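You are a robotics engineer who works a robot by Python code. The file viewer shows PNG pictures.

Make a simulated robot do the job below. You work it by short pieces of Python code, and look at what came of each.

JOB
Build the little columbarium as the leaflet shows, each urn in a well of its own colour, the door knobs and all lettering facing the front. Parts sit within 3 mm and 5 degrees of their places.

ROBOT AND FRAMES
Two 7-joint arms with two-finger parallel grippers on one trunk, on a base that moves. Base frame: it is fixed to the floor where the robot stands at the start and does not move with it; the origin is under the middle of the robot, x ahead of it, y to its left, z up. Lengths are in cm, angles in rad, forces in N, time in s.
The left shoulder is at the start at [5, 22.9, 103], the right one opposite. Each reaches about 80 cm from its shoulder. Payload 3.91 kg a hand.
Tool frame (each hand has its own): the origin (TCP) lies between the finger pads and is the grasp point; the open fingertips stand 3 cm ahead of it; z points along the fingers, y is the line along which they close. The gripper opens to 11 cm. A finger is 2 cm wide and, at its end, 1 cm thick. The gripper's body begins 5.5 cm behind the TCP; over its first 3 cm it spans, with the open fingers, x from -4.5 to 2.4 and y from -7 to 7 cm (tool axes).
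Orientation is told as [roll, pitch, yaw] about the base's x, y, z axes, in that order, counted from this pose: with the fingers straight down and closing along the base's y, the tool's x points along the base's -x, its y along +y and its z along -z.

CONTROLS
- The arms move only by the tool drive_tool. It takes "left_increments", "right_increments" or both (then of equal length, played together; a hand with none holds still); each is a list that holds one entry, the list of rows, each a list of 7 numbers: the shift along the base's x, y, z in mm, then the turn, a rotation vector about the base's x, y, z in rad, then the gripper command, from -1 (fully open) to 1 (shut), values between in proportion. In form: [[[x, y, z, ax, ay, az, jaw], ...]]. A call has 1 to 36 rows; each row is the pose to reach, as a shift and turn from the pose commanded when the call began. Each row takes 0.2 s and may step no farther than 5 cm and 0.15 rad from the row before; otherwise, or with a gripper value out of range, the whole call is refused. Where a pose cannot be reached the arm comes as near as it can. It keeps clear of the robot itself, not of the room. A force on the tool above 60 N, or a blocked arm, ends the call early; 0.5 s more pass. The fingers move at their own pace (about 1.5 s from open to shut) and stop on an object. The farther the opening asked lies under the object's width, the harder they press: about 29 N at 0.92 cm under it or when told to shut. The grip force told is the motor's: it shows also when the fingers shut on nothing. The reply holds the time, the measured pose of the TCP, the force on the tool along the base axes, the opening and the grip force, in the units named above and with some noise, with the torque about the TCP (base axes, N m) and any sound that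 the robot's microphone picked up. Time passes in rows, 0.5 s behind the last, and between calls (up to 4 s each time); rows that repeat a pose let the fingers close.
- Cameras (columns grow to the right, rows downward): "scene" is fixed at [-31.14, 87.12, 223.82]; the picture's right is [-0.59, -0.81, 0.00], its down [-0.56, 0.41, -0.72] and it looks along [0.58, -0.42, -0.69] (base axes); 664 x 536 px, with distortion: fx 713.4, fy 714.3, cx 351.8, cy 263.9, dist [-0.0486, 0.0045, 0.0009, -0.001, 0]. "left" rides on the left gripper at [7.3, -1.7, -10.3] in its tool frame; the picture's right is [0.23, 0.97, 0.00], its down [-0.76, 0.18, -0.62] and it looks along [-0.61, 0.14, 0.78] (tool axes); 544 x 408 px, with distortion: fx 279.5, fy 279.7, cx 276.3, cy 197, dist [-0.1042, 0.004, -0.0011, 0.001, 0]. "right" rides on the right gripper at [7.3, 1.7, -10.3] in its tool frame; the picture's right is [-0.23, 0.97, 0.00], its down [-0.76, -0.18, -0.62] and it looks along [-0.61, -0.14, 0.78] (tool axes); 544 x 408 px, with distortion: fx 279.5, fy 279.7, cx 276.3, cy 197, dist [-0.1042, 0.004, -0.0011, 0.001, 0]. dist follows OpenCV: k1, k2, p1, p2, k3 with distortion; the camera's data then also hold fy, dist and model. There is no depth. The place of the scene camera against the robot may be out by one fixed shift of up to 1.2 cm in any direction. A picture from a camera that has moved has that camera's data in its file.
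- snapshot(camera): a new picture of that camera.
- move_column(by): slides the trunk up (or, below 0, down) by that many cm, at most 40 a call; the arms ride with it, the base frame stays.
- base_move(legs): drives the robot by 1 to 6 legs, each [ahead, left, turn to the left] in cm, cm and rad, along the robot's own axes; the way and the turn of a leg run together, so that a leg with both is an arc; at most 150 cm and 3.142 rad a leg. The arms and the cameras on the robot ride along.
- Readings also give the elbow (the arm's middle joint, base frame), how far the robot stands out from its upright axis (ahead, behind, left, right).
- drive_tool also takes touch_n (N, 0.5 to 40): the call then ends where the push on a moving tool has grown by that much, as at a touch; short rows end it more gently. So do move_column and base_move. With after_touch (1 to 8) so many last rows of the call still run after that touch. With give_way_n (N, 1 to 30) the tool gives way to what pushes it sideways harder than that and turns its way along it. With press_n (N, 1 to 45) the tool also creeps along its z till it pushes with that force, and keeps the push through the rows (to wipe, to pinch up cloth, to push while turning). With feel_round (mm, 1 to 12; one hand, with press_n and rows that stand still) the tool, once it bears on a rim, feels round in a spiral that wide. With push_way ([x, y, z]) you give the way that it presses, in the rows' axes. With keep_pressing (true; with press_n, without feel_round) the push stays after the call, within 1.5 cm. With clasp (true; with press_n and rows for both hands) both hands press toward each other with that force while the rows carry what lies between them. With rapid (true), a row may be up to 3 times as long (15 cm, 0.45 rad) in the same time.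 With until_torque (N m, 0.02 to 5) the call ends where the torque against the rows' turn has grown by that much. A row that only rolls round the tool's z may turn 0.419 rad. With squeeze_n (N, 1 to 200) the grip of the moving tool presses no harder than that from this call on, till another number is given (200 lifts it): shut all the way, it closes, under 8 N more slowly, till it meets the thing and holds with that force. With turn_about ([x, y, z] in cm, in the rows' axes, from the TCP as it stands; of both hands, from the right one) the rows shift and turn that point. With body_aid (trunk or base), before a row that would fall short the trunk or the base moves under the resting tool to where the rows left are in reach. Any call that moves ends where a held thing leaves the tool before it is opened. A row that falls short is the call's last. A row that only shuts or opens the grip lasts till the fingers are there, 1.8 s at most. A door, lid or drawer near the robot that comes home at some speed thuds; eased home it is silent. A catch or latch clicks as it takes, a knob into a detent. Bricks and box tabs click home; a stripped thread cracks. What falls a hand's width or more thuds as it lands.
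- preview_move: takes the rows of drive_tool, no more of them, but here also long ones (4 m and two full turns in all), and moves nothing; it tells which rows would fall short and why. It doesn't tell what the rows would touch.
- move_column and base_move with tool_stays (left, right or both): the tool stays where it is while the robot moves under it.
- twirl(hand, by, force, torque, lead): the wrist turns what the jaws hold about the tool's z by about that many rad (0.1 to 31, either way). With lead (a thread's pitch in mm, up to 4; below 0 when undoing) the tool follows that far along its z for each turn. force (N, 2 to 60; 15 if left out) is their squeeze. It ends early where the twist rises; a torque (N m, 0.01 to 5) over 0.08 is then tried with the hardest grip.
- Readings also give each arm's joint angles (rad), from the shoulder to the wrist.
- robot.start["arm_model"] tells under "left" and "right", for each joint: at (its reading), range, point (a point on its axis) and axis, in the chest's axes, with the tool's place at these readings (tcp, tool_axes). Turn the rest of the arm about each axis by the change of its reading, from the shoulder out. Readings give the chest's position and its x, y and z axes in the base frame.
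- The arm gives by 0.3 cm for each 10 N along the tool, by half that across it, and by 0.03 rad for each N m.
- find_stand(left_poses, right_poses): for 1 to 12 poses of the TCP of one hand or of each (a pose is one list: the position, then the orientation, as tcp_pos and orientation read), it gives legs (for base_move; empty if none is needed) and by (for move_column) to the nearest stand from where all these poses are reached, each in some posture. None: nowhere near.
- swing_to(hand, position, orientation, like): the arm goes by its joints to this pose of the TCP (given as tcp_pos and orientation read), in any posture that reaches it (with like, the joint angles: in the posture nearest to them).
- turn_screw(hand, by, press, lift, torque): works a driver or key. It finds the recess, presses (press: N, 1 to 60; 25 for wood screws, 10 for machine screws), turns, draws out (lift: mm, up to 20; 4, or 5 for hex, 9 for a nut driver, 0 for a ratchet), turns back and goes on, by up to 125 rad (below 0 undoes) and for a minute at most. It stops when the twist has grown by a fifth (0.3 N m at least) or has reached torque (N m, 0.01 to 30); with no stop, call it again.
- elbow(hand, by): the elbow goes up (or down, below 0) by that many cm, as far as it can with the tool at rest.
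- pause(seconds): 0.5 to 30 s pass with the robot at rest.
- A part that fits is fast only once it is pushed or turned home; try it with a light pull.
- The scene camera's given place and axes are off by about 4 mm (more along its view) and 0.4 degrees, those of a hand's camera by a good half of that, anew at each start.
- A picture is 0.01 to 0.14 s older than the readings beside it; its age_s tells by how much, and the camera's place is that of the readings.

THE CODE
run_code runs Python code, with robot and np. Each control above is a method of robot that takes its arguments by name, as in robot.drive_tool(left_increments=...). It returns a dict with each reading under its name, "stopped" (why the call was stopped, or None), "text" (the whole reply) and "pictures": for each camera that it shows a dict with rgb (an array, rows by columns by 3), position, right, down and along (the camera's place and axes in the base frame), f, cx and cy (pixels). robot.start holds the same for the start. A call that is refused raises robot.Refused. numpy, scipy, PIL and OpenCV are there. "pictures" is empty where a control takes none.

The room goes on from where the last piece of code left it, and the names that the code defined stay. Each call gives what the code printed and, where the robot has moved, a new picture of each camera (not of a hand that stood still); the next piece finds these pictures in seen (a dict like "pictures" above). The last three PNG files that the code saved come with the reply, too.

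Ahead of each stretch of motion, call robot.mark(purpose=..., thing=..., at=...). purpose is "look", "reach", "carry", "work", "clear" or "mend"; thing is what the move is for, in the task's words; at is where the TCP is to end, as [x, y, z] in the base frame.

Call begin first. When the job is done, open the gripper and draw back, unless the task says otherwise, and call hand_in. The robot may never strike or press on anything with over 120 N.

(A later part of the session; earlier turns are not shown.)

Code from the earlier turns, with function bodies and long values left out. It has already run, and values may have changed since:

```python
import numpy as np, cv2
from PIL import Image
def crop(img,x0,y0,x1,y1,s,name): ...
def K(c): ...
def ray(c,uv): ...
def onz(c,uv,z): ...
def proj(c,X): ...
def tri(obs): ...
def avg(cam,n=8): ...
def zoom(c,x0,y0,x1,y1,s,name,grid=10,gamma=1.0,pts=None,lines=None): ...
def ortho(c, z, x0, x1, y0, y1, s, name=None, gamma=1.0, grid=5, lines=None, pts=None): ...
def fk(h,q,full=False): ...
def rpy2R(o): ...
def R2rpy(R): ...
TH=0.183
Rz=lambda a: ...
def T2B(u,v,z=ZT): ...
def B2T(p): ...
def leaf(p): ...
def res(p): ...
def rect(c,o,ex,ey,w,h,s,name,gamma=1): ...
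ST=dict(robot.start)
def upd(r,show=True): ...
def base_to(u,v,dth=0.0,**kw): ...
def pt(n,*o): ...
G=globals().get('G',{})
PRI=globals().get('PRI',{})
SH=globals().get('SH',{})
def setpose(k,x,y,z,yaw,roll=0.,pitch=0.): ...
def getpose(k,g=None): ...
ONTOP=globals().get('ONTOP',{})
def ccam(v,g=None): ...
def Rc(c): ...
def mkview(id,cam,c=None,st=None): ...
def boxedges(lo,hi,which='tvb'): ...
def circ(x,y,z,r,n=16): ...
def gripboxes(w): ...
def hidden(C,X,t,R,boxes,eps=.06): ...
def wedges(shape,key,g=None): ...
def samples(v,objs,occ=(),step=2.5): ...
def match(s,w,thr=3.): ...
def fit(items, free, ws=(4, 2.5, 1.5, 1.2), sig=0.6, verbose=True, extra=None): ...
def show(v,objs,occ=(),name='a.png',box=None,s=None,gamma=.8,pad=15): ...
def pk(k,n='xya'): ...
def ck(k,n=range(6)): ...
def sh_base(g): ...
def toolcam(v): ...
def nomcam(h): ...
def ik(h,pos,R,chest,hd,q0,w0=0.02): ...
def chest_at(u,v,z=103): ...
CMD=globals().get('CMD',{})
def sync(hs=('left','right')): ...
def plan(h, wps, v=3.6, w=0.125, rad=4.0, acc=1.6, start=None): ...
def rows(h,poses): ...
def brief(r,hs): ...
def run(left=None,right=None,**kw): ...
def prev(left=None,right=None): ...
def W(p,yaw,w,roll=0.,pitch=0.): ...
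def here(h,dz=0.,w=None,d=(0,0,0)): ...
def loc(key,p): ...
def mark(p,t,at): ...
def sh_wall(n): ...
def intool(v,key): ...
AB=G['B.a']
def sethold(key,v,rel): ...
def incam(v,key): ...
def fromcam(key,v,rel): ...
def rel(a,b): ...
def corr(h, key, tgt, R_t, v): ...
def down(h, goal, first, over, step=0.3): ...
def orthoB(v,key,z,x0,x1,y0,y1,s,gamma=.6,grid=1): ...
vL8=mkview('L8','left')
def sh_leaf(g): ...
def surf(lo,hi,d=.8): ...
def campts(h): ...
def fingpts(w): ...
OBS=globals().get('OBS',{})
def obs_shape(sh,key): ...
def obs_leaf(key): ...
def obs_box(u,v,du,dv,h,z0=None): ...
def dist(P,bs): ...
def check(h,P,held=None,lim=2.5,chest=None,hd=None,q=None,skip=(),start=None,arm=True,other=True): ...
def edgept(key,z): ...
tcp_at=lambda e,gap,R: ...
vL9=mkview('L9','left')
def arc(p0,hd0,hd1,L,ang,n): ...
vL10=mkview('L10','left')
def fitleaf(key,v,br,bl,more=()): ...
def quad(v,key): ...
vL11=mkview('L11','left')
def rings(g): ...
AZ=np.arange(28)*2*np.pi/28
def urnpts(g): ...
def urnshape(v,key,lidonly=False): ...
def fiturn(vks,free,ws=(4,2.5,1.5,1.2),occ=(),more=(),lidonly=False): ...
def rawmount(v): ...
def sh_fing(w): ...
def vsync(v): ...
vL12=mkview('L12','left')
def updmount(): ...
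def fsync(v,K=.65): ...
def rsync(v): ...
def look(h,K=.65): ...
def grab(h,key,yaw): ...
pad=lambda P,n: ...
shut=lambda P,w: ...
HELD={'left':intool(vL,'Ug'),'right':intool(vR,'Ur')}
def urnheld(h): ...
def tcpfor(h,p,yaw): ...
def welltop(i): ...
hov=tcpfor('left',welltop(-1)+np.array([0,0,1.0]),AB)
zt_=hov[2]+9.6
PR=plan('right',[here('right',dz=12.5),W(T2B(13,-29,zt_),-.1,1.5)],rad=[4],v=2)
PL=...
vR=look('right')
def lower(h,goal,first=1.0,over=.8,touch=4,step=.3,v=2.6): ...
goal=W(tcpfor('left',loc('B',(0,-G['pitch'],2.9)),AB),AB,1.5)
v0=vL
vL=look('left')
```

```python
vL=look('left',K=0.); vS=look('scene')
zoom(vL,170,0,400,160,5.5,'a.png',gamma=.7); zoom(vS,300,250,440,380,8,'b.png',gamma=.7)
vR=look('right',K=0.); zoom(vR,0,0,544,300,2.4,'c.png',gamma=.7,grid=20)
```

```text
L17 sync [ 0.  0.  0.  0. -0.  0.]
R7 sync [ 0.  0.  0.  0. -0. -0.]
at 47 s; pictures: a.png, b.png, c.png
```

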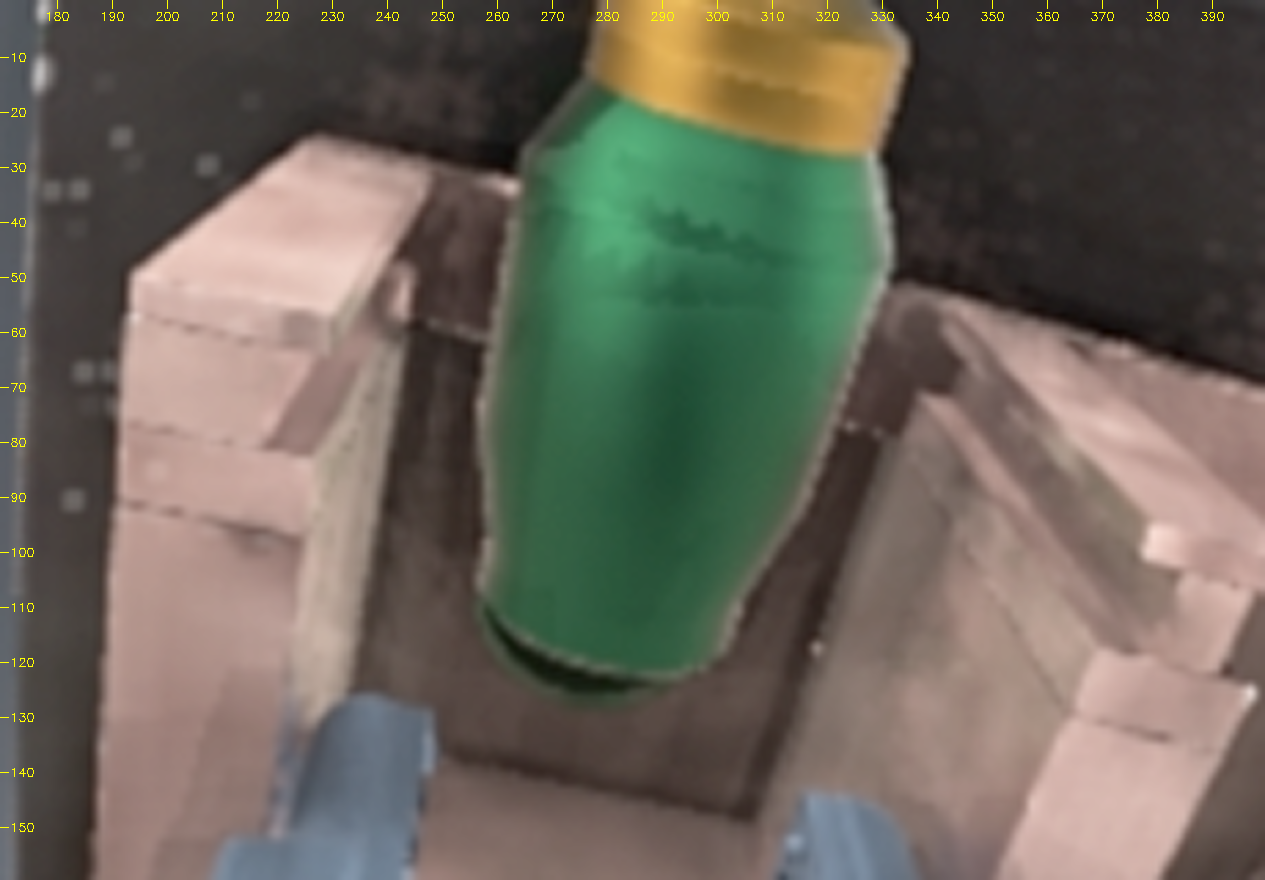

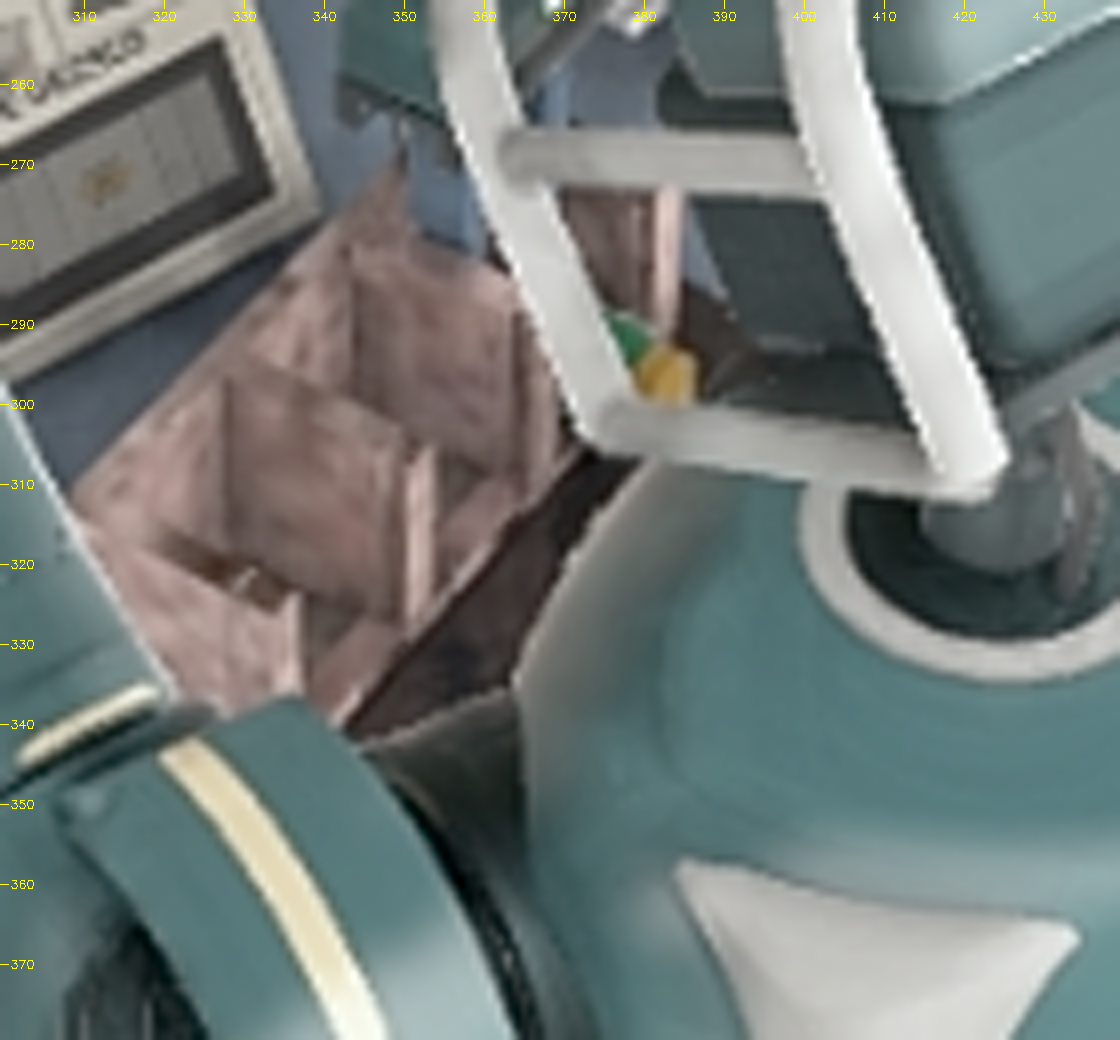

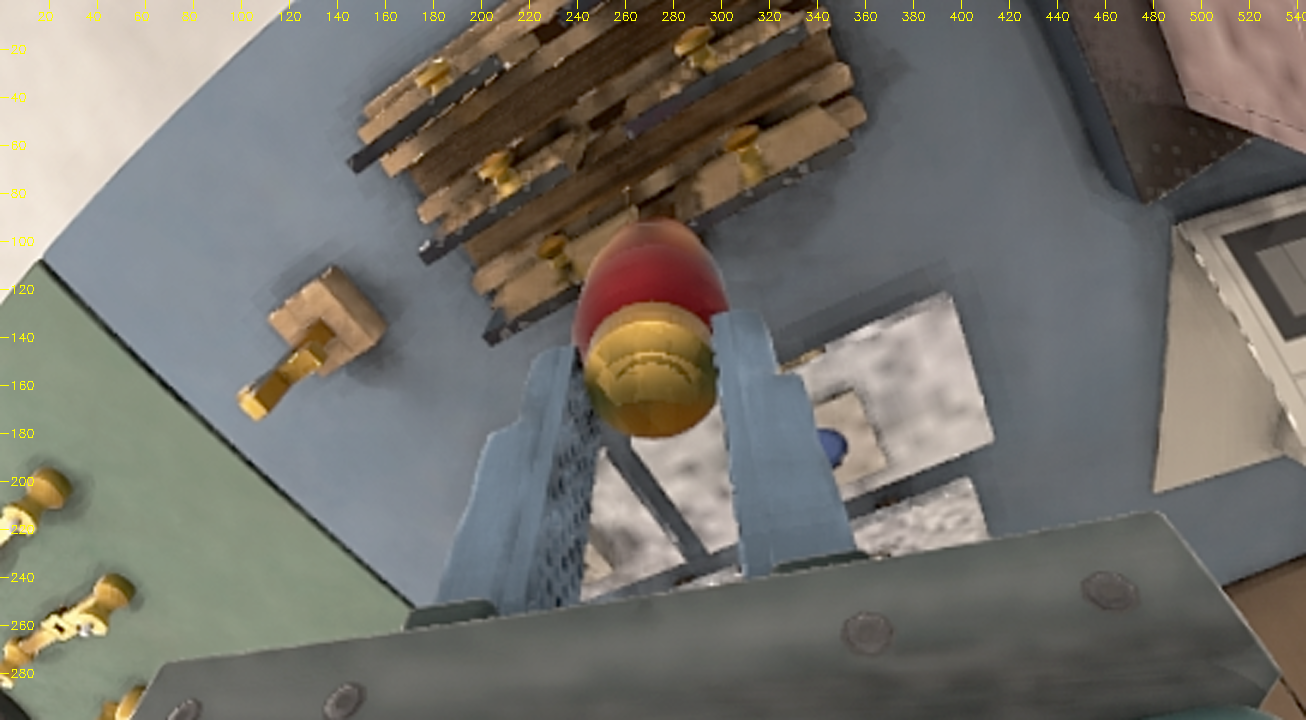

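```python
vF=vL
fit([(vF,[('w3','T1')])],ck(vF['id']),ws=(4,2.5,1.5)); rsync(vF)
G.update(ur0=1.38,urf=1.40,uzf=.7,uz1=2.4,ur4=1.42)
def rings(g): return [(g['ur0'],0),(g['urf'],g['uzf']),(g['ur1'],g['uz1']),(g['ur2'],g['uz2']),(g['ur3'],g['uz3']),(g['ur4'],g['uz4']),(g['ur4']*.55,g['uz4']+g['udome']*.7),(.05,g['uz4']+g['udome'])]
def urnshape(v,key,lidonly=False,top=False):
    c=ccam(v); t,R=getpose(key); d=(c['position']-t)@R; az=np.arctan2(d[1],d[0]); rho=np.hypot(d[0],d[1]); RG=rings(G); items=[]
    # side lines of each cone, and the rims' outer arcs
    for i in range(5):
        (r0,z0),(r1,z1)=RG[i],RG[i+1]; k=(r1-r0)/(z1-z0); q=(r0+k*(d[2]-z0))/rho
        if abs(q)<.97:
            for s in(1,-1): items.append((i,az+s*np.arccos(q),i+1,az+s*np.arccos(q)))
    X=urnpts(G); uv=proj(c,X@R.T+t).astype(np.float32); H=cv2.convexHull(uv,returnPoints=False).ravel()
    for a,b in zip(H,np.roll(H,1)):
        if a//28==b//28 and abs((a-b+14)%28-14)==1: items.append((a//28,AZ[a%28],b//28,AZ[b%28]))
    for j in range(28):
        if np.cos(AZ[j]+np.pi/28-az)>.15:
            items.append((4,AZ[j],4,AZ[(j+1)%28]))
            if top: items.append((5,AZ[j],5,AZ[(j+1)%28]))
    if lidonly: items=[x for x in items if x[0]>=4]
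    def E(g,items=items):
        RG=np.array(rings(g)); I=np.array(items); i0=I[:,0].astype(int); i1=I[:,2].astype(int); f=np.where(i0==i1,1.004,1)
        return np.stack([np.c_[RG[i0,0]*f*np.cos(I[:,1]),RG[i0,0]*f*np.sin(I[:,1]),RG[i0,1]],np.c_[RG[i1,0]*f*np.cos(I[:,3]),RG[i1,0]*f*np.sin(I[:,3]),RG[i1,1]]],1)
    # drop what the urn itself hides
    e=E(G); m=e.mean(1); u=d-m; u/=np.linalg.norm(u,axis=1)[:,None]; ss=np.linspace(.25,7,28); Q=m[:,None]+u[:,None]*ss[None,:,None]; rr=np.array(RG)
    ins=(np.hypot(Q[...,0],Q[...,1])<np.interp(Q[...,2],rr[:,1],rr[:,0],left=-1,right=-1)-.04).any(1); items=[x for x,b in zip(items,ins) if not b]
    n=f"urn@{v['id']}{key}"; SH[n]=lambda g,items=items:(E(g,items),[]); return (n,key)
setpose('Uf',*loc('B',(.55,-7.45,4.45)),AB,0,-np.radians(77))
for w in(8,6,4): fiturn([(vF,'Uf')],pk('Uf','xyzap'),ws=(w,))
show(vF,[urnshape(vF,'Uf')],name='a.png',box=(230,0,360,140),s=7,gamma=.7); print(rel('Uf','B'))
```

```text
L17/T1 n=834 med=0.39
Uf.x=75.330(0.028) Uf.y=6.509(0.034) Uf.z=86.456(0.108) Uf.a=0.355(0.009) Uf.p=-1.382(0.020)
L17/Uf n=105 med=1.70
Uf.x=75.256(0.033) Uf.y=6.493(0.035) Uf.z=86.400(0.108) Uf.a=0.359(0.009) Uf.p=-1.366(0.019)
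L17/Uf n=104 med=1.24
Uf.x=75.264(0.034) Uf.y=6.481(0.037) Uf.z=86.536(0.118) Uf.a=0.359(0.010) Uf.p=-1.378(0.019)
L17/Uf n=98 med=0.86
(array([ 0.39 , -7.457,  4.46 ]), array([-0.001, -1.378, -0.001]))
at 47 s; pictures: a.png
```

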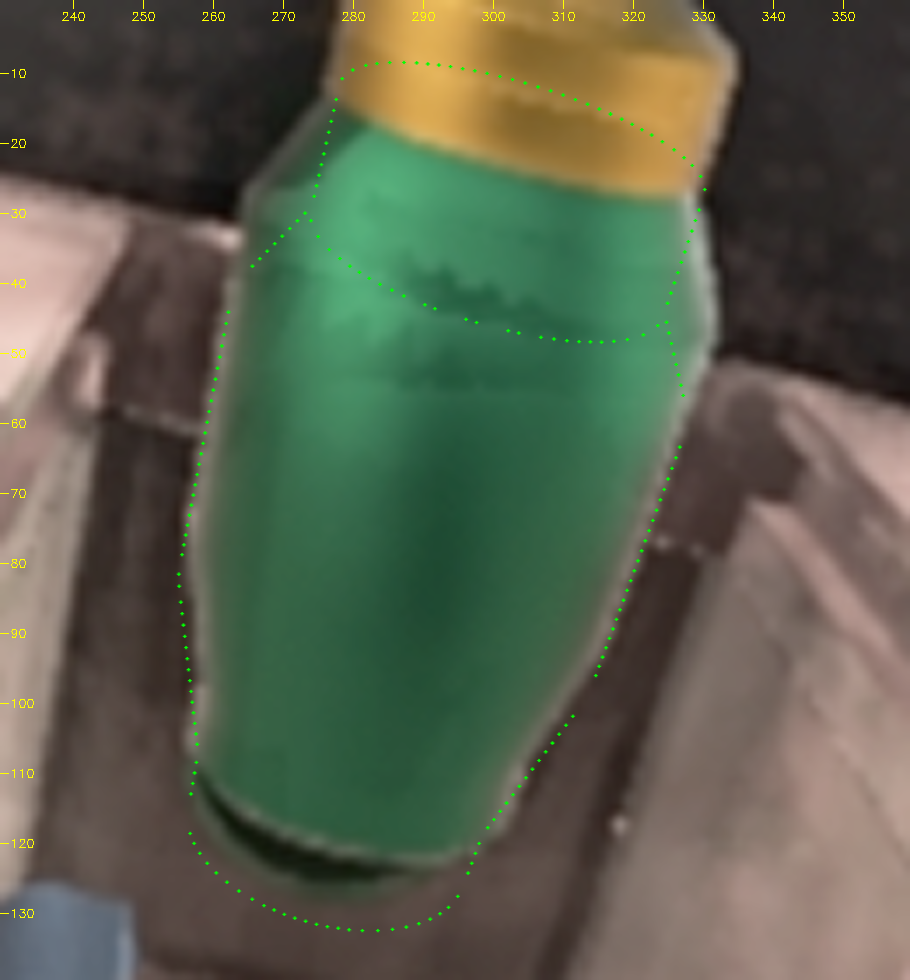

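```python
setpose('Uf',*loc('B',(-.5,-7.45,4.6)),AB,0,-np.radians(79))
for w in(6,4,3): fiturn([(vF,'Uf')],pk('Uf','xyzap'),ws=(w,))
setpose('Ug0',97.1,56.33,0,0); ONTOP['Ug0']=ONTOP['B']
vks=[(v,'Ug0') for v in(vL8,vL9,vL10,vL11,vL12)]
fiturn(vks+[(vF,'Uf')],pk('Ug0','xy')+pk('Uf','xyzap')+'ur0 urf uzf ur1 uz1 ur2 ur3 ur4 uz2 uz3 uz4'.split()+ck('L8')+ck('L9')+ck('L10')+ck('L11')+ck('L12'),ws=(3,2,1.5,1.2))
show(vF,[urnshape(vF,'Uf')],name='a.png',box=(230,0,360,140),s=7,gamma=.7); print(rel('Uf','B'))
show(vL10,[urnshape(vL10,'Ug0')],name='b.png',pad=12,s=8,gamma=.6)
t,R=getpose('Uf'); tB,RB=getpose('B')
for a in(0,G['uz1'],G['uz2'],G['uz3'],G['uz4']): print(a,(t+R[:,2]*a-tB)@RB)
```

```text
Uf.x=74.515(0.026) Uf.y=6.152(0.023) Uf.z=87.371(0.069) Uf.a=0.362(0.006) Uf.p=-1.494(0.014)
L17/Uf n=101 med=1.72
Uf.x=74.505(0.028) Uf.y=6.164(0.027) Uf.z=87.288(0.065) Uf.a=0.365(0.007) Uf.p=-1.486(0.015)
L17/Uf n=104 med=0.43
Uf.x=74.505(0.030) Uf.y=6.165(0.030) Uf.z=87.276(0.070) Uf.a=0.365(0.007) Uf.p=-1.485(0.015)
L17/Uf n=104 med=0.40
Ug0.x=97.113(0.055) Ug0.y=56.311(0.037) Uf.x=74.470(0.048) Uf.y=6.167(0.033) Uf.z=87.256(0.104) Uf.a=0.369(0.008) Uf.p=-1.484(0.022) ur0=1.367(0.065) urf=1.652(0.301) uzf=1.196(1.286) ur1=1.874(0.022) uz1=2.096(0.219) ur2=1.912(0.021) ur3=1.443(0.022) ur4=1.400(0.035) uz2=4.641(0.105) uz3=5.510(0.053) uz4=6.449(0.059)
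L8/Ug0 n=50 med=0.16 | L9/Ug0 n=78 med=0.15 | L10/Ug0 n=74 med=0.24 | L11/Ug0 n=64 med=0.39 | L12/Ug0 n=69 med=0.14 | L17/Uf n=102 med=0.13
(array([-0.464, -7.471,  5.18 ]), array([ 0.006, -1.484,  0.007]))
0 [-0.464 -7.471  5.18 ]
2.096045179166771 [-2.552 -7.488  5.363]
4.6412263791363015 [-5.087 -7.51   5.584]
5.50976917034669 [-5.952 -7.517  5.66 ]
6.449165235293574 [-6.888 -7.525  5.742]
at 47 s; pictures: a.png, b.png
```

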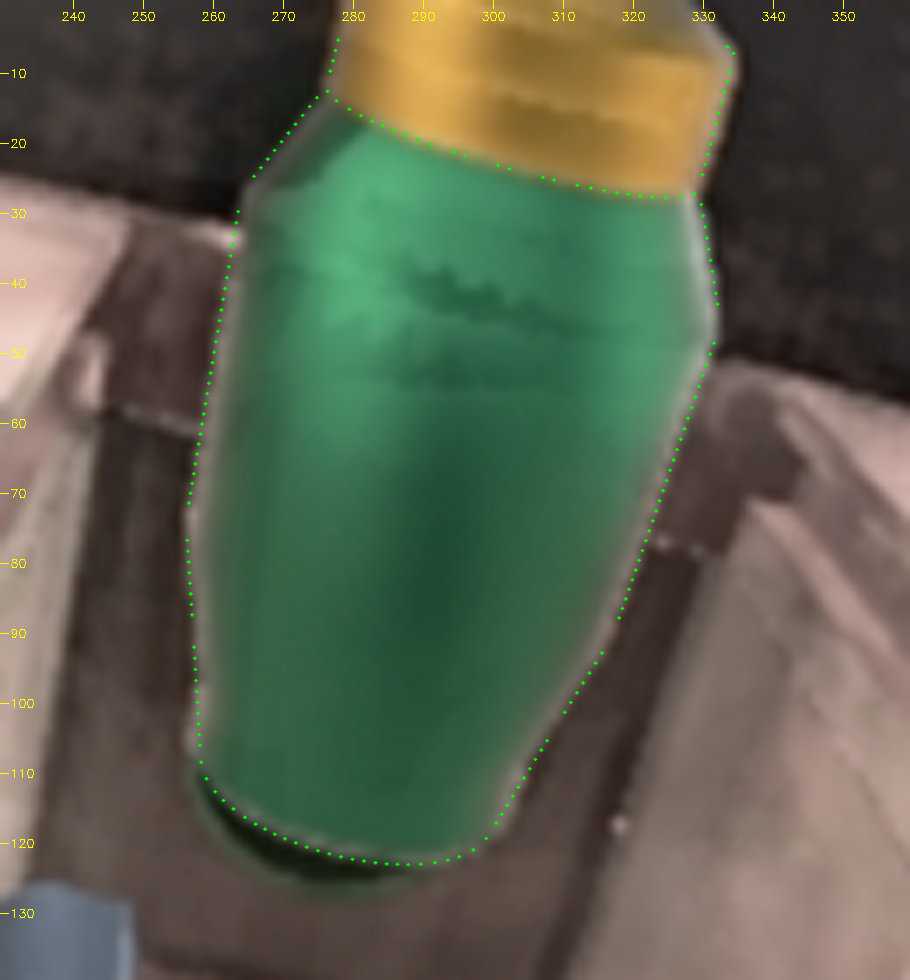

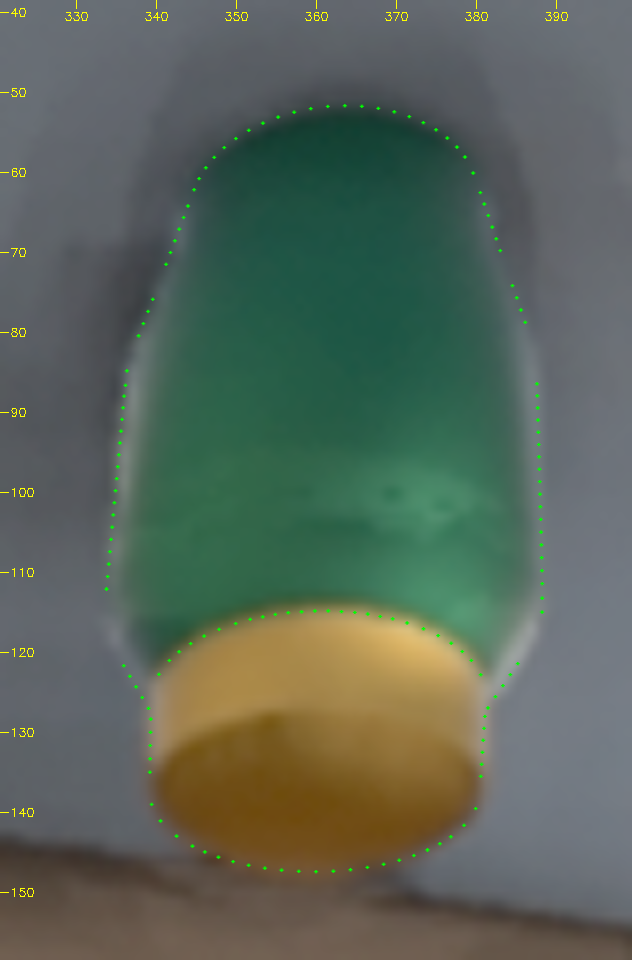

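```python
t,R=getpose('Uf'); pf=-.26; Rg=rpy2R([0,pf,G['Uf.a']])
gp=t+R[:,2]*5.66+Rg[:,0]*1.0-Rg[:,2]*2.2
pre=gp-Rg[:,2]*3
OBS['w3']=obs_shape('w3','T1'); OBS['base']=obs_shape('base','B')
P=plan('left',[here('left',dz=.6,d=RB@np.array([-6.8,0,0])),W(pre,G['Uf.a'],4.4,pitch=pf)],rad=[1.5],v=2.2,w=.1)
q=check('left',np.r_[P,[W(gp,G['Uf.a'],4.2,pitch=pf)]]); prev(left=np.r_[P,[W(gp,G['Uf.a'],4.2,pitch=pf)]])
hrel=((t-gp)@Rg,Rg.T@R); pdn=pf-G['Uf.p']
for yw in(2.0,2.3,2.6,2.9):
    Rd=rpy2R([0,pdn,yw]); p=T2B(26,47,G['zt'])-Rd@hrel[0]
    qq,e,J=ik('left',p,Rd,np.array(ST['chest position']),ST['robot x, y, heading'][2],np.array([2,1.3,-1.8,1.8,-1.4,1.7,-.5])); print(yw,(Rd@hrel[1])[:,2],round(e,2),qq,B2T(J[3]),B2T(J[5]))
```

```text
left 8 rows; near: {('finger', 'w3'): (0.19, 3), ('finger', 'base'): (1.67, 7)} ik err 0.0 q end [ 2.249 -0.194 -1.862  1.816 -1.167  1.234 -0.855]
8 rows: every row is in reach
2.0 [ 0. -0.  1.] 0.0 [ 2.462  2.129 -2.19   1.655 -0.785  1.514 -1.328] [-7.922 61.01  90.486] [21.222 66.005 95.885]
2.3 [ 0. -0.  1.] 0.0 [ 2.426  2.327 -2.069  1.881 -0.968  1.302 -1.102] [-12.515  58.746  87.194] [15.821 63.745 95.884]
2.6 [ 0. -0.  1.] 0.0 [ 2.361  2.482 -2.01   2.107 -1.186  1.057 -0.857] [-16.726  56.45   85.694] [11.328 59.991 95.884]
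2.9 [ 0. -0.  1.] 0.0 [ 2.231  2.566 -2.011  2.324 -1.519  0.762 -0.49 ] [-20.535  55.386  86.901] [ 8.147 55.079 95.885]
at 47 s; pictures: scene
```

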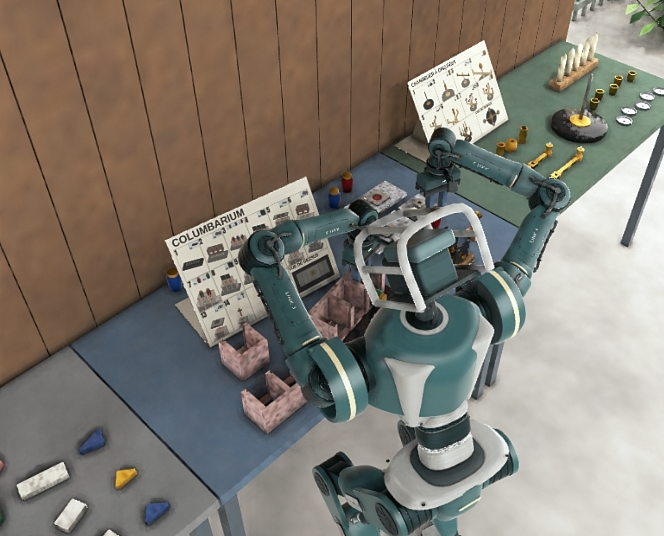

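```python
P=plan('left',[here('left',dz=.9,d=RB@np.array([-7.0,.04,0])),W(pre,G['Uf.a'],4.4,pitch=pf)],rad=[1.],v=2.2,w=.1)
check('left',P)
mark('mend','green urn',pre)
run(left=P)
vL=look('left')
fit([(vL,[('w3','T1')])],ck(vL['id']),ws=(4,2.5,1.5)); print(rsync(vL))
fiturn([(vF,'Uf'),(vL,'Uf')],pk('Uf','xyzap'),occ=[('w3','T1')]); print(rel('Uf','B'))
show(vL,[urnshape(vL,'Uf'),('w3','T1')],name='a.png',box=(170,40,420,260),s=4,gamma=.7)
```

```text
left 8 rows; near: {('finger', 'w3'): (0.22, 0)} ik err 0.0 q end [ 2.291 -0.177 -1.801  1.798 -1.113  1.292 -0.878]
t=49.1 left tcp=[67.2, 3.57, 92.56] o=[0.001, -0.264, 0.368] F=[-0.6, 0.3, 0.9] T=[0.02, -0.04, -0.02] w=4.38 gf=0.1 q=[2.292, -0.171, -1.803, 1.808, -1.117, 1.292, -0.876] elb=[67.64, 28.96, 122.48] chest=[38.55, 15.67, 102.88]
   meas-cmd [ 0.138  0.266  0.043  0.002 -0.003 -0.001]
   >> left joints allow a turn about the tool's z of: [2.094, -2.094]
L18 sync [-0.047  0.1    0.021  0.002 -0.004 -0.   ]

L18/T1 n=373 med=0.30
[ 0.041 -0.107 -0.083]
Uf.x=74.493(0.019) Uf.y=6.184(0.022) Uf.z=87.231(0.041) Uf.a=0.367(0.006) Uf.p=-1.499(0.008)
L17/Uf n=100 med=0.20 | L18/Uf n=81 med=0.23
(array([-0.436, -7.464,  5.156]), array([ 0.005, -1.499,  0.006]))
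at 49 s; pictures: scene, left, a.png
```

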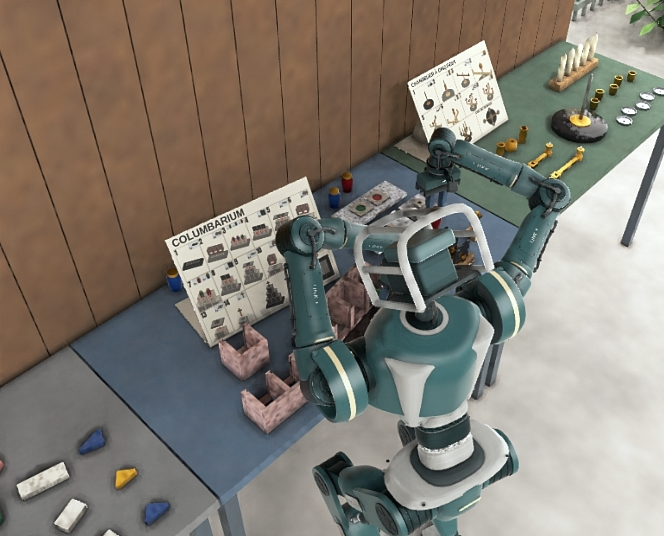

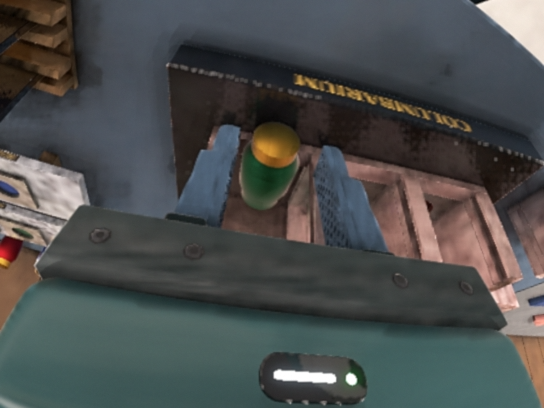

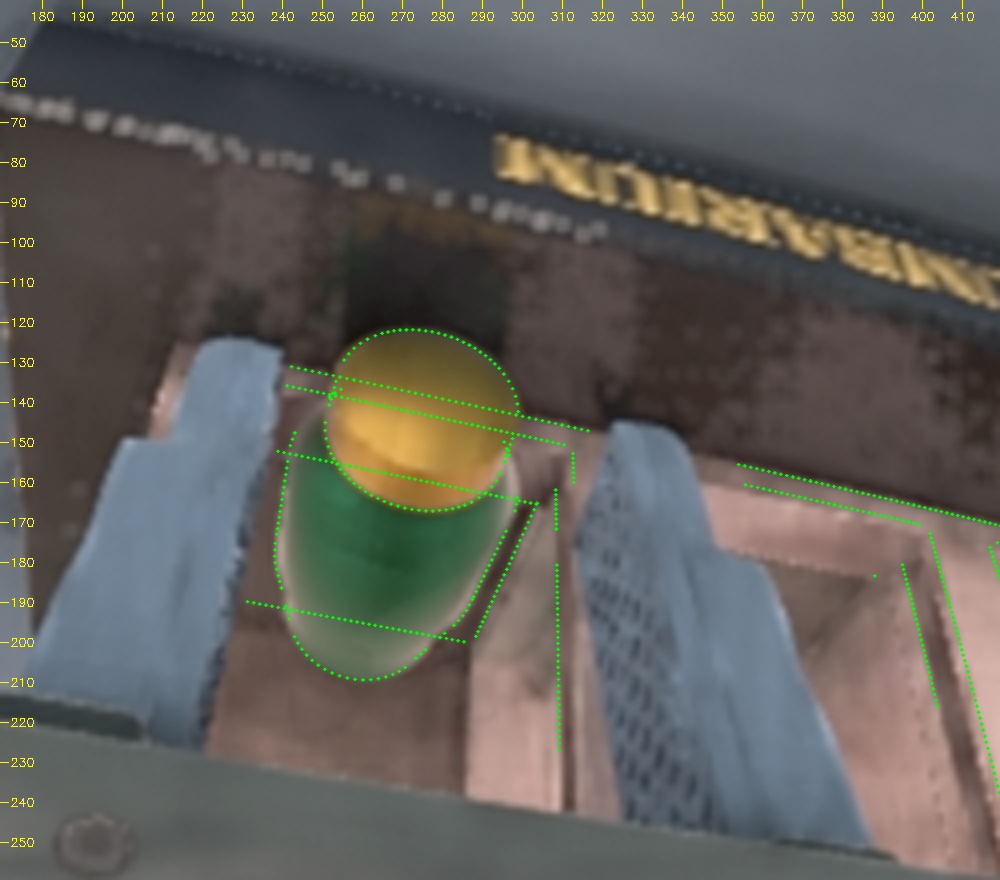

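```python
t,R=getpose('Uf'); gp=t+R[:,2]*5.63+Rg[:,0]*1.0-Rg[:,2]*2.2
P=plan('left',[W(gp,G['Uf.a'],4.0,pitch=pf)],v=1.3)
mark('mend','green urn',gp)
run(left=shut(P,1.2),squeeze_n=200)
vL=look('left')
fit([(vL,[('w3','T1')])],ck(vL['id']),ws=(4,2.5,1.5)); print(rsync(vL))
setpose('Uf2',*[G['Uf.'+c] for c in 'xyzarp'])
for c in 'xyzap': PRI['Uf2.'+c]=(G['Uf2.'+c],.1 if c in'xyz' else .03)
fiturn([(vL,'Uf2')],pk('Uf2','xyzap'),occ=[('w3','T1')]); print(rel('Uf2','B'))
HELD['left']=intool(vL,'Uf2'); print(HELD['left'])
show(vL,[urnshape(vL,'Uf2')],name='a.png',box=(170,40,420,260),s=4,gamma=.7)
```

```text
t=51.0 left tcp=[67.81, 3.98, 89.39] o=[-0.007, -0.259, 0.361] F=[0.1, -0.5, 0.0] T=[-0.01, -0.04, 0.01] w=2.78 gf=29.1 q=[2.243, -0.176, -1.864, 1.841, -1.185, 1.225, -0.852] elb=[68.84, 28.93, 121.18] chest=[38.55, 15.68, 102.88]
   meas-cmd [-0.013  0.366 -0.112 -0.007 -0.001 -0.008]
   >> left joints allow a turn about the tool's z of: [2.094, -2.269]
L19 sync [-0.103  0.103  0.028 -0.006  0.002 -0.007]

L19/T1 n=268 med=0.24
[ 0.025 -0.044 -0.02 ]
Uf2.x=74.445(0.068) Uf2.y=6.142(0.072) Uf2.z=87.205(0.085) Uf2.a=0.345(0.013) Uf2.p=-1.487(0.014)
L19/Uf2 n=42 med=0.29
(array([-0.495, -7.485,  5.129]), array([-0.011, -1.487, -0.012]))
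(array([-6.317, -0.027,  4.049]), array([[-0.335, -0.015,  0.942],
       [-0.007,  1.   ,  0.013],
       [-0.942, -0.002, -0.335]]))
at 51 s; pictures: scene, left, a.png
```

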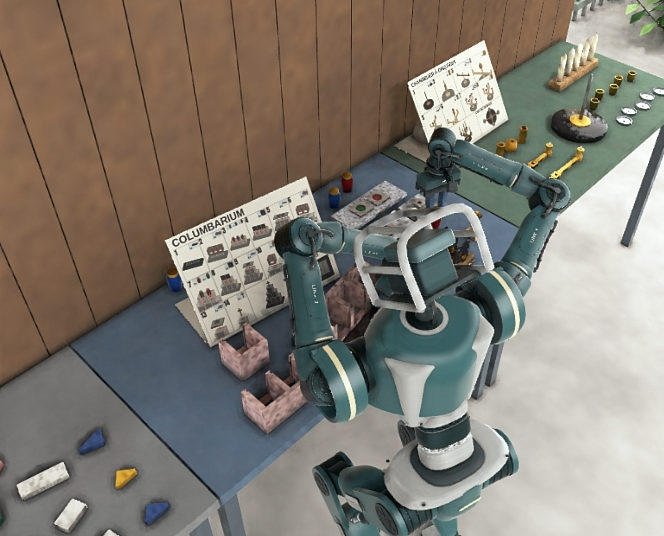

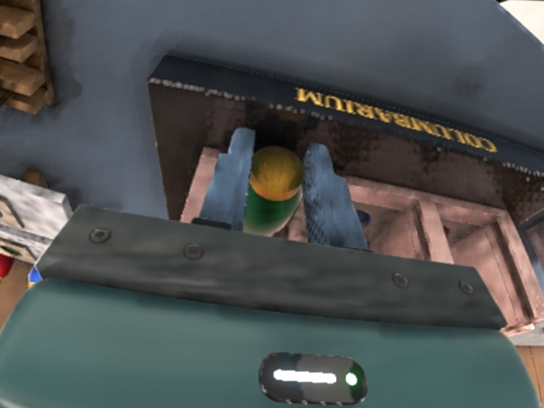

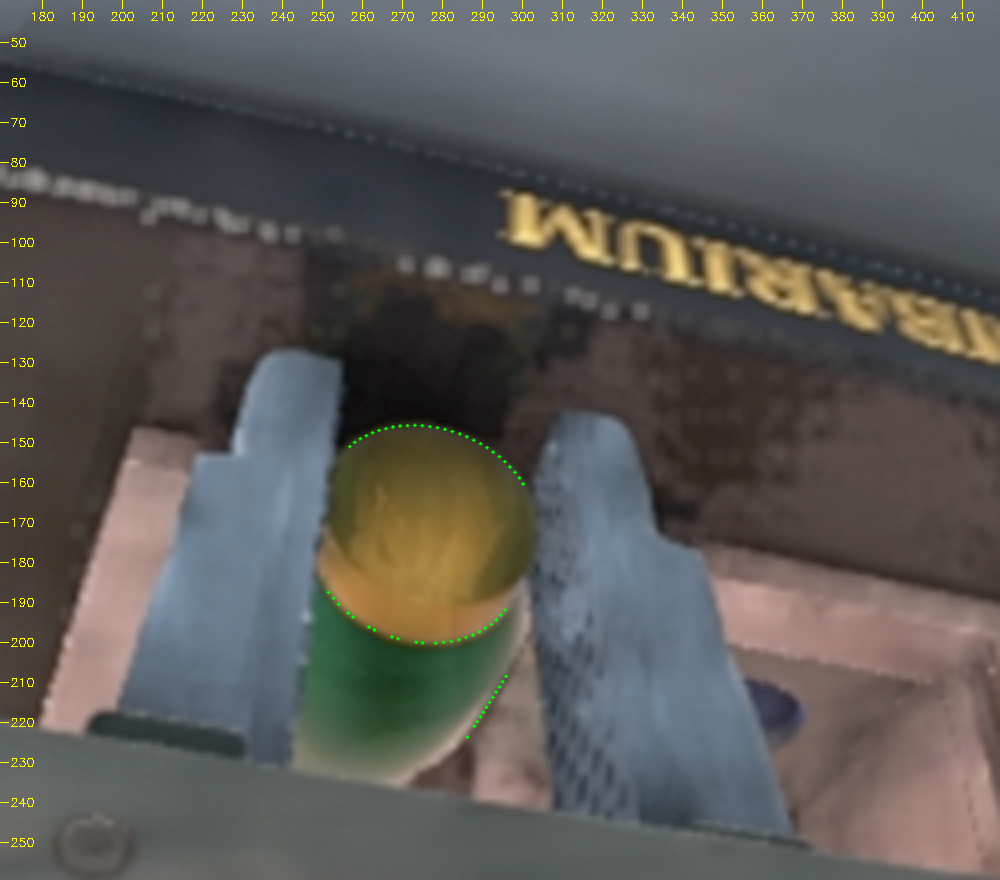

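```python
v0=vL
P=plan('left',[here('left',dz=9),W(CMD['left'][:3]+Rz(TH)@np.array([3,4,14.]),AB+.1,1.2,pitch=-.05)],v=2.2,rad=[3])
check('left',P,held=urnheld('left'))
mark('mend','green urn',P[-1])
run(left=P)
vL=look('left')
sethold('Uh',vL,HELD['left'])
show(vL,[urnshape(vL,'Uh')],name='a.png',box=(170,40,420,260),s=4,gamma=.7)
```

```text
left 9 rows; near: {('finger', 'base'): (1.78, 0), ('finger', 'w3'): (1.99, 0), ('held', 'base'): (0.34, 0), ('held', 'w3'): (0.29, 0)} ik err 0.0 q end [ 2.305  0.117 -1.664  1.704 -0.89   1.516 -1.073]
t=53.3 left tcp=[70.06, 8.62, 103.65] o=[0.004, -0.049, 0.464] F=[-0.2, -0.1, -1.2] T=[0.01, 0.04, -0.06] w=2.78 gf=29.4 q=[2.302, 0.129, -1.663, 1.71, -0.89, 1.522, -1.072] elb=[68.77, 38.18, 123.75] chest=[38.66, 15.64, 102.9]
   meas-cmd [0.092 0.468 0.14  0.003 0.003 0.004]
   >> left joints allow a turn about the tool's z of: [2.094, -2.967]
L20 sync [-0.     0.139  0.19   0.005  0.001  0.004]
at 53 s; pictures: scene, left, a.png
```

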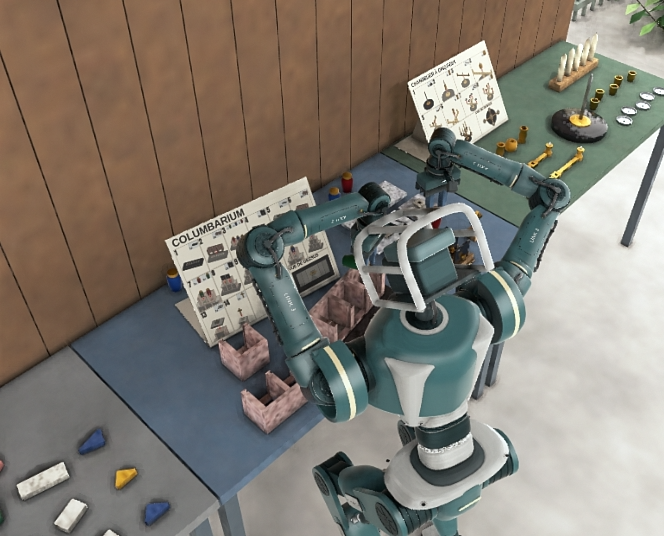

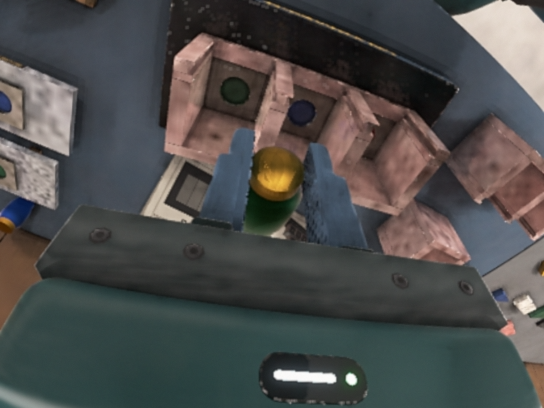

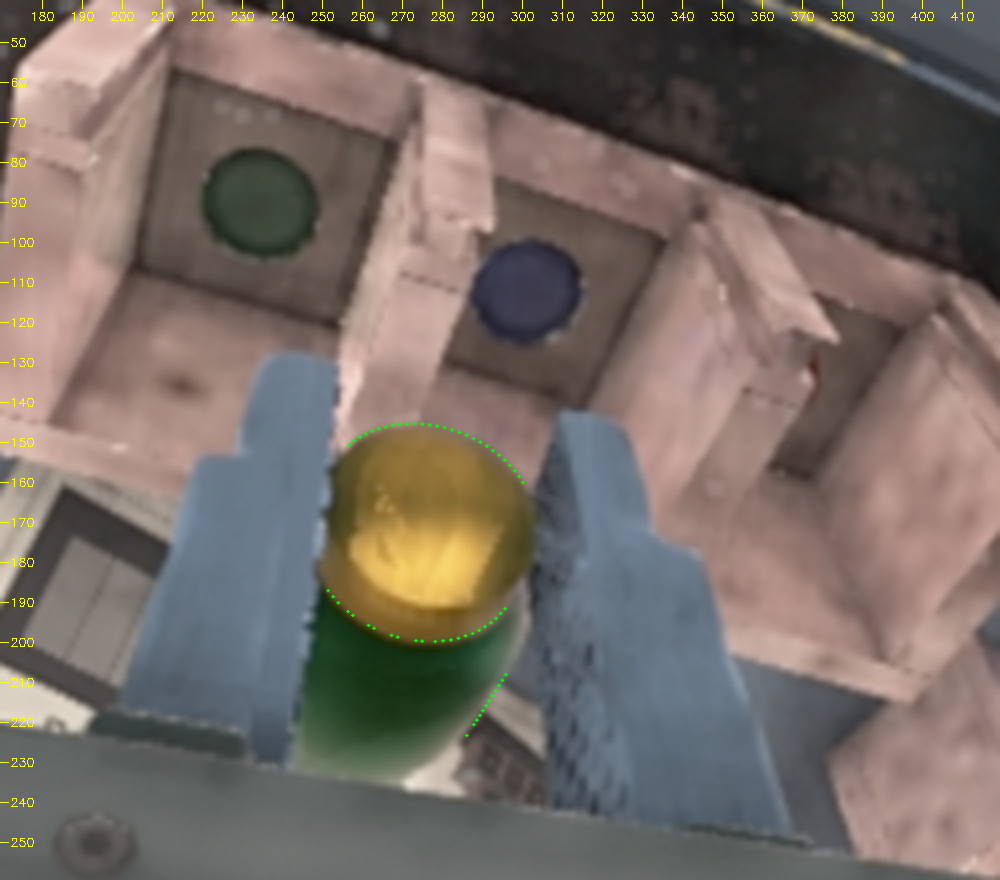

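```python
ax=HELD['left'][1][:,2]; pdn=np.arctan2(ax[0],-ax[2]); print(pdn)
yw=1.9; Rd=rpy2R([0,pdn,yw]); foot=T2B(31,46.5,G['zt']); pset=foot-Rd@HELD['left'][0]; print((Rd@HELD['left'][1])[:,2])
PL=plan('left',[W(T2B(17,30,104),1.2,1.2,pitch=.35),W(pset+Rz(TH)@np.array([-1,0,9.]),yw,1.2,pitch=pdn*.97),W(pset+np.array([0,0,1.5]),yw,1.2,pitch=pdn)],rad=[10,3],v=3.2,w=.115)
check('left',PL,held=urnheld('left'),other=False)
hr=tcpfor('right',welltop(1)+np.array([0,0,9.8]),AB)
PR=plan('right',[W(hr,AB,1.5)],v=3.2); PR=np.r_[np.repeat([here('right')],5,0),PR]
check('right',PR,held=urnheld('right'),other=False)
n=max(len(PL),len(PR)); print(np.linalg.norm(pad(PL,n)[:,:3]-pad(PR,n)[:,:3],axis=1).round(0))
prev(left=PL,right=PR)
```

```text
1.2292091239287912
[-0.012 -0.004  1.   ]
left 23 rows; near: {('held', 'table'): (1.48, 22)} ik err 0.0 q end [ 2.239  1.786 -2.252  1.435 -0.467  1.451 -1.573]
right 19 rows; near: {('held', 'w3'): (1.89, 17)} ik err 0.0 q end [ 2.275  0.06  -1.61   1.652 -0.869  1.528 -2.024]
[29. 31. 34. 38. 41. 43. 43. 43. 43. 43. 42. 42. 41. 40. 39. 38. 38. 37. 38. 41. 42. 43. 43.]
23 rows: every row is in reach
at 53 s; pictures: scene
```

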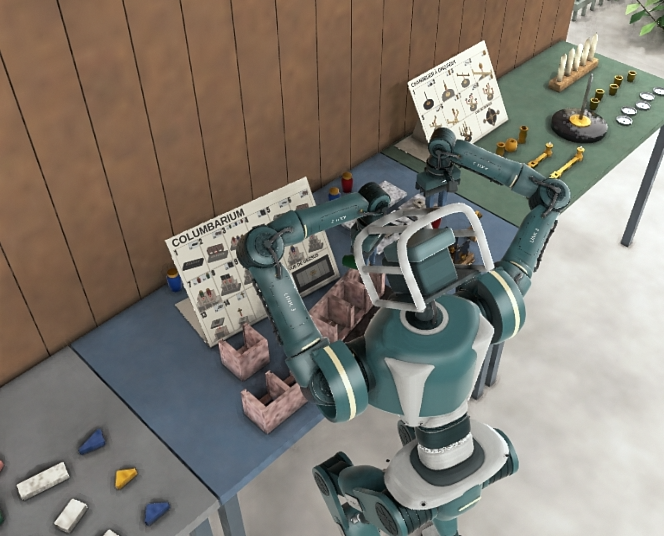

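```python
PL=plan('left',[W(T2B(17,30,104),1.2,1.2,pitch=.35),W(pset+Rz(TH)@np.array([-1,0,10.]),yw,1.2,pitch=pdn*.97),W(pset+np.array([0,0,3.5]),yw,1.2,pitch=pdn)],rad=[10,3],v=3.2,w=.115)
mark('mend','green urn',PL[-1])
run(left=PL,right=PR)
vL=look('left');vR=look('right');vS=look('scene')
print(B2T(ST['left_elbow']))
sethold('Uh',vL,HELD['left'])
show(vL,[urnshape(vL,'Uh')],name='a.png',box=(170,40,420,260),s=3,gamma=.7)
show(vS,[urnshape(vS,'Uh')],name='b.png',pad=40,s=8,gamma=.7)
fit([(vR,[('w3','T1')])],ck(vR['id']),ws=(4,2.5,1.5)); print(rsync(vR))
show(vR,[('w3','T1'),('base','B')],name='c.png',box=(0,0,400,250),s=3.3)
```

```text
t=58.3 left tcp=[79.57, 60.32, 92.55] o=[0.003, 1.222, 1.905] F=[0.3, -0.4, -2.1] T=[-0.01, 0.01, 0.0] w=2.78 gf=29.5 q=[2.229, 1.778, -2.192, 1.44, -0.482, 1.466, -1.522] elb=[44.88, 68.64, 99.22] chest=[38.66, 15.66, 102.85]
   meas-cmd [ 0.025  0.056 -0.334  0.006  0.003  0.002]
t=58.3 right tcp=[69.72, 20.45, 103.74] o=[-0.003, 0.001, 0.361] F=[-0.4, 0.1, -0.7] T=[0.01, 0.01, 0.0] w=2.79 gf=18.8 q=[2.267, 0.054, -1.613, 1.648, -0.876, 1.529, -2.025] elb=[65.43, -9.14, 122.84] chest=[38.66, 15.66, 102.85]
   meas-cmd [ 0.04   0.157 -0.209 -0.003 -0.     0.001]
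   >> left joints allow a turn about the tool's z of: [1.571, -4.538]
   >> right joints allow a turn about the tool's z of: [2.967, -1.222]
L21 sync [ 0.06   0.087 -0.101  0.003 -0.007  0.006]
R8 sync [ 0.047  0.091  0.009 -0.003  0.001  0.   ]
[-1.837 62.722 99.22 ]

R8/T1 n=860 med=0.31
[ 0.03  -0.11  -0.247]
at 58 s; pictures: scene, right, left, a.png, b.png, c.png
```

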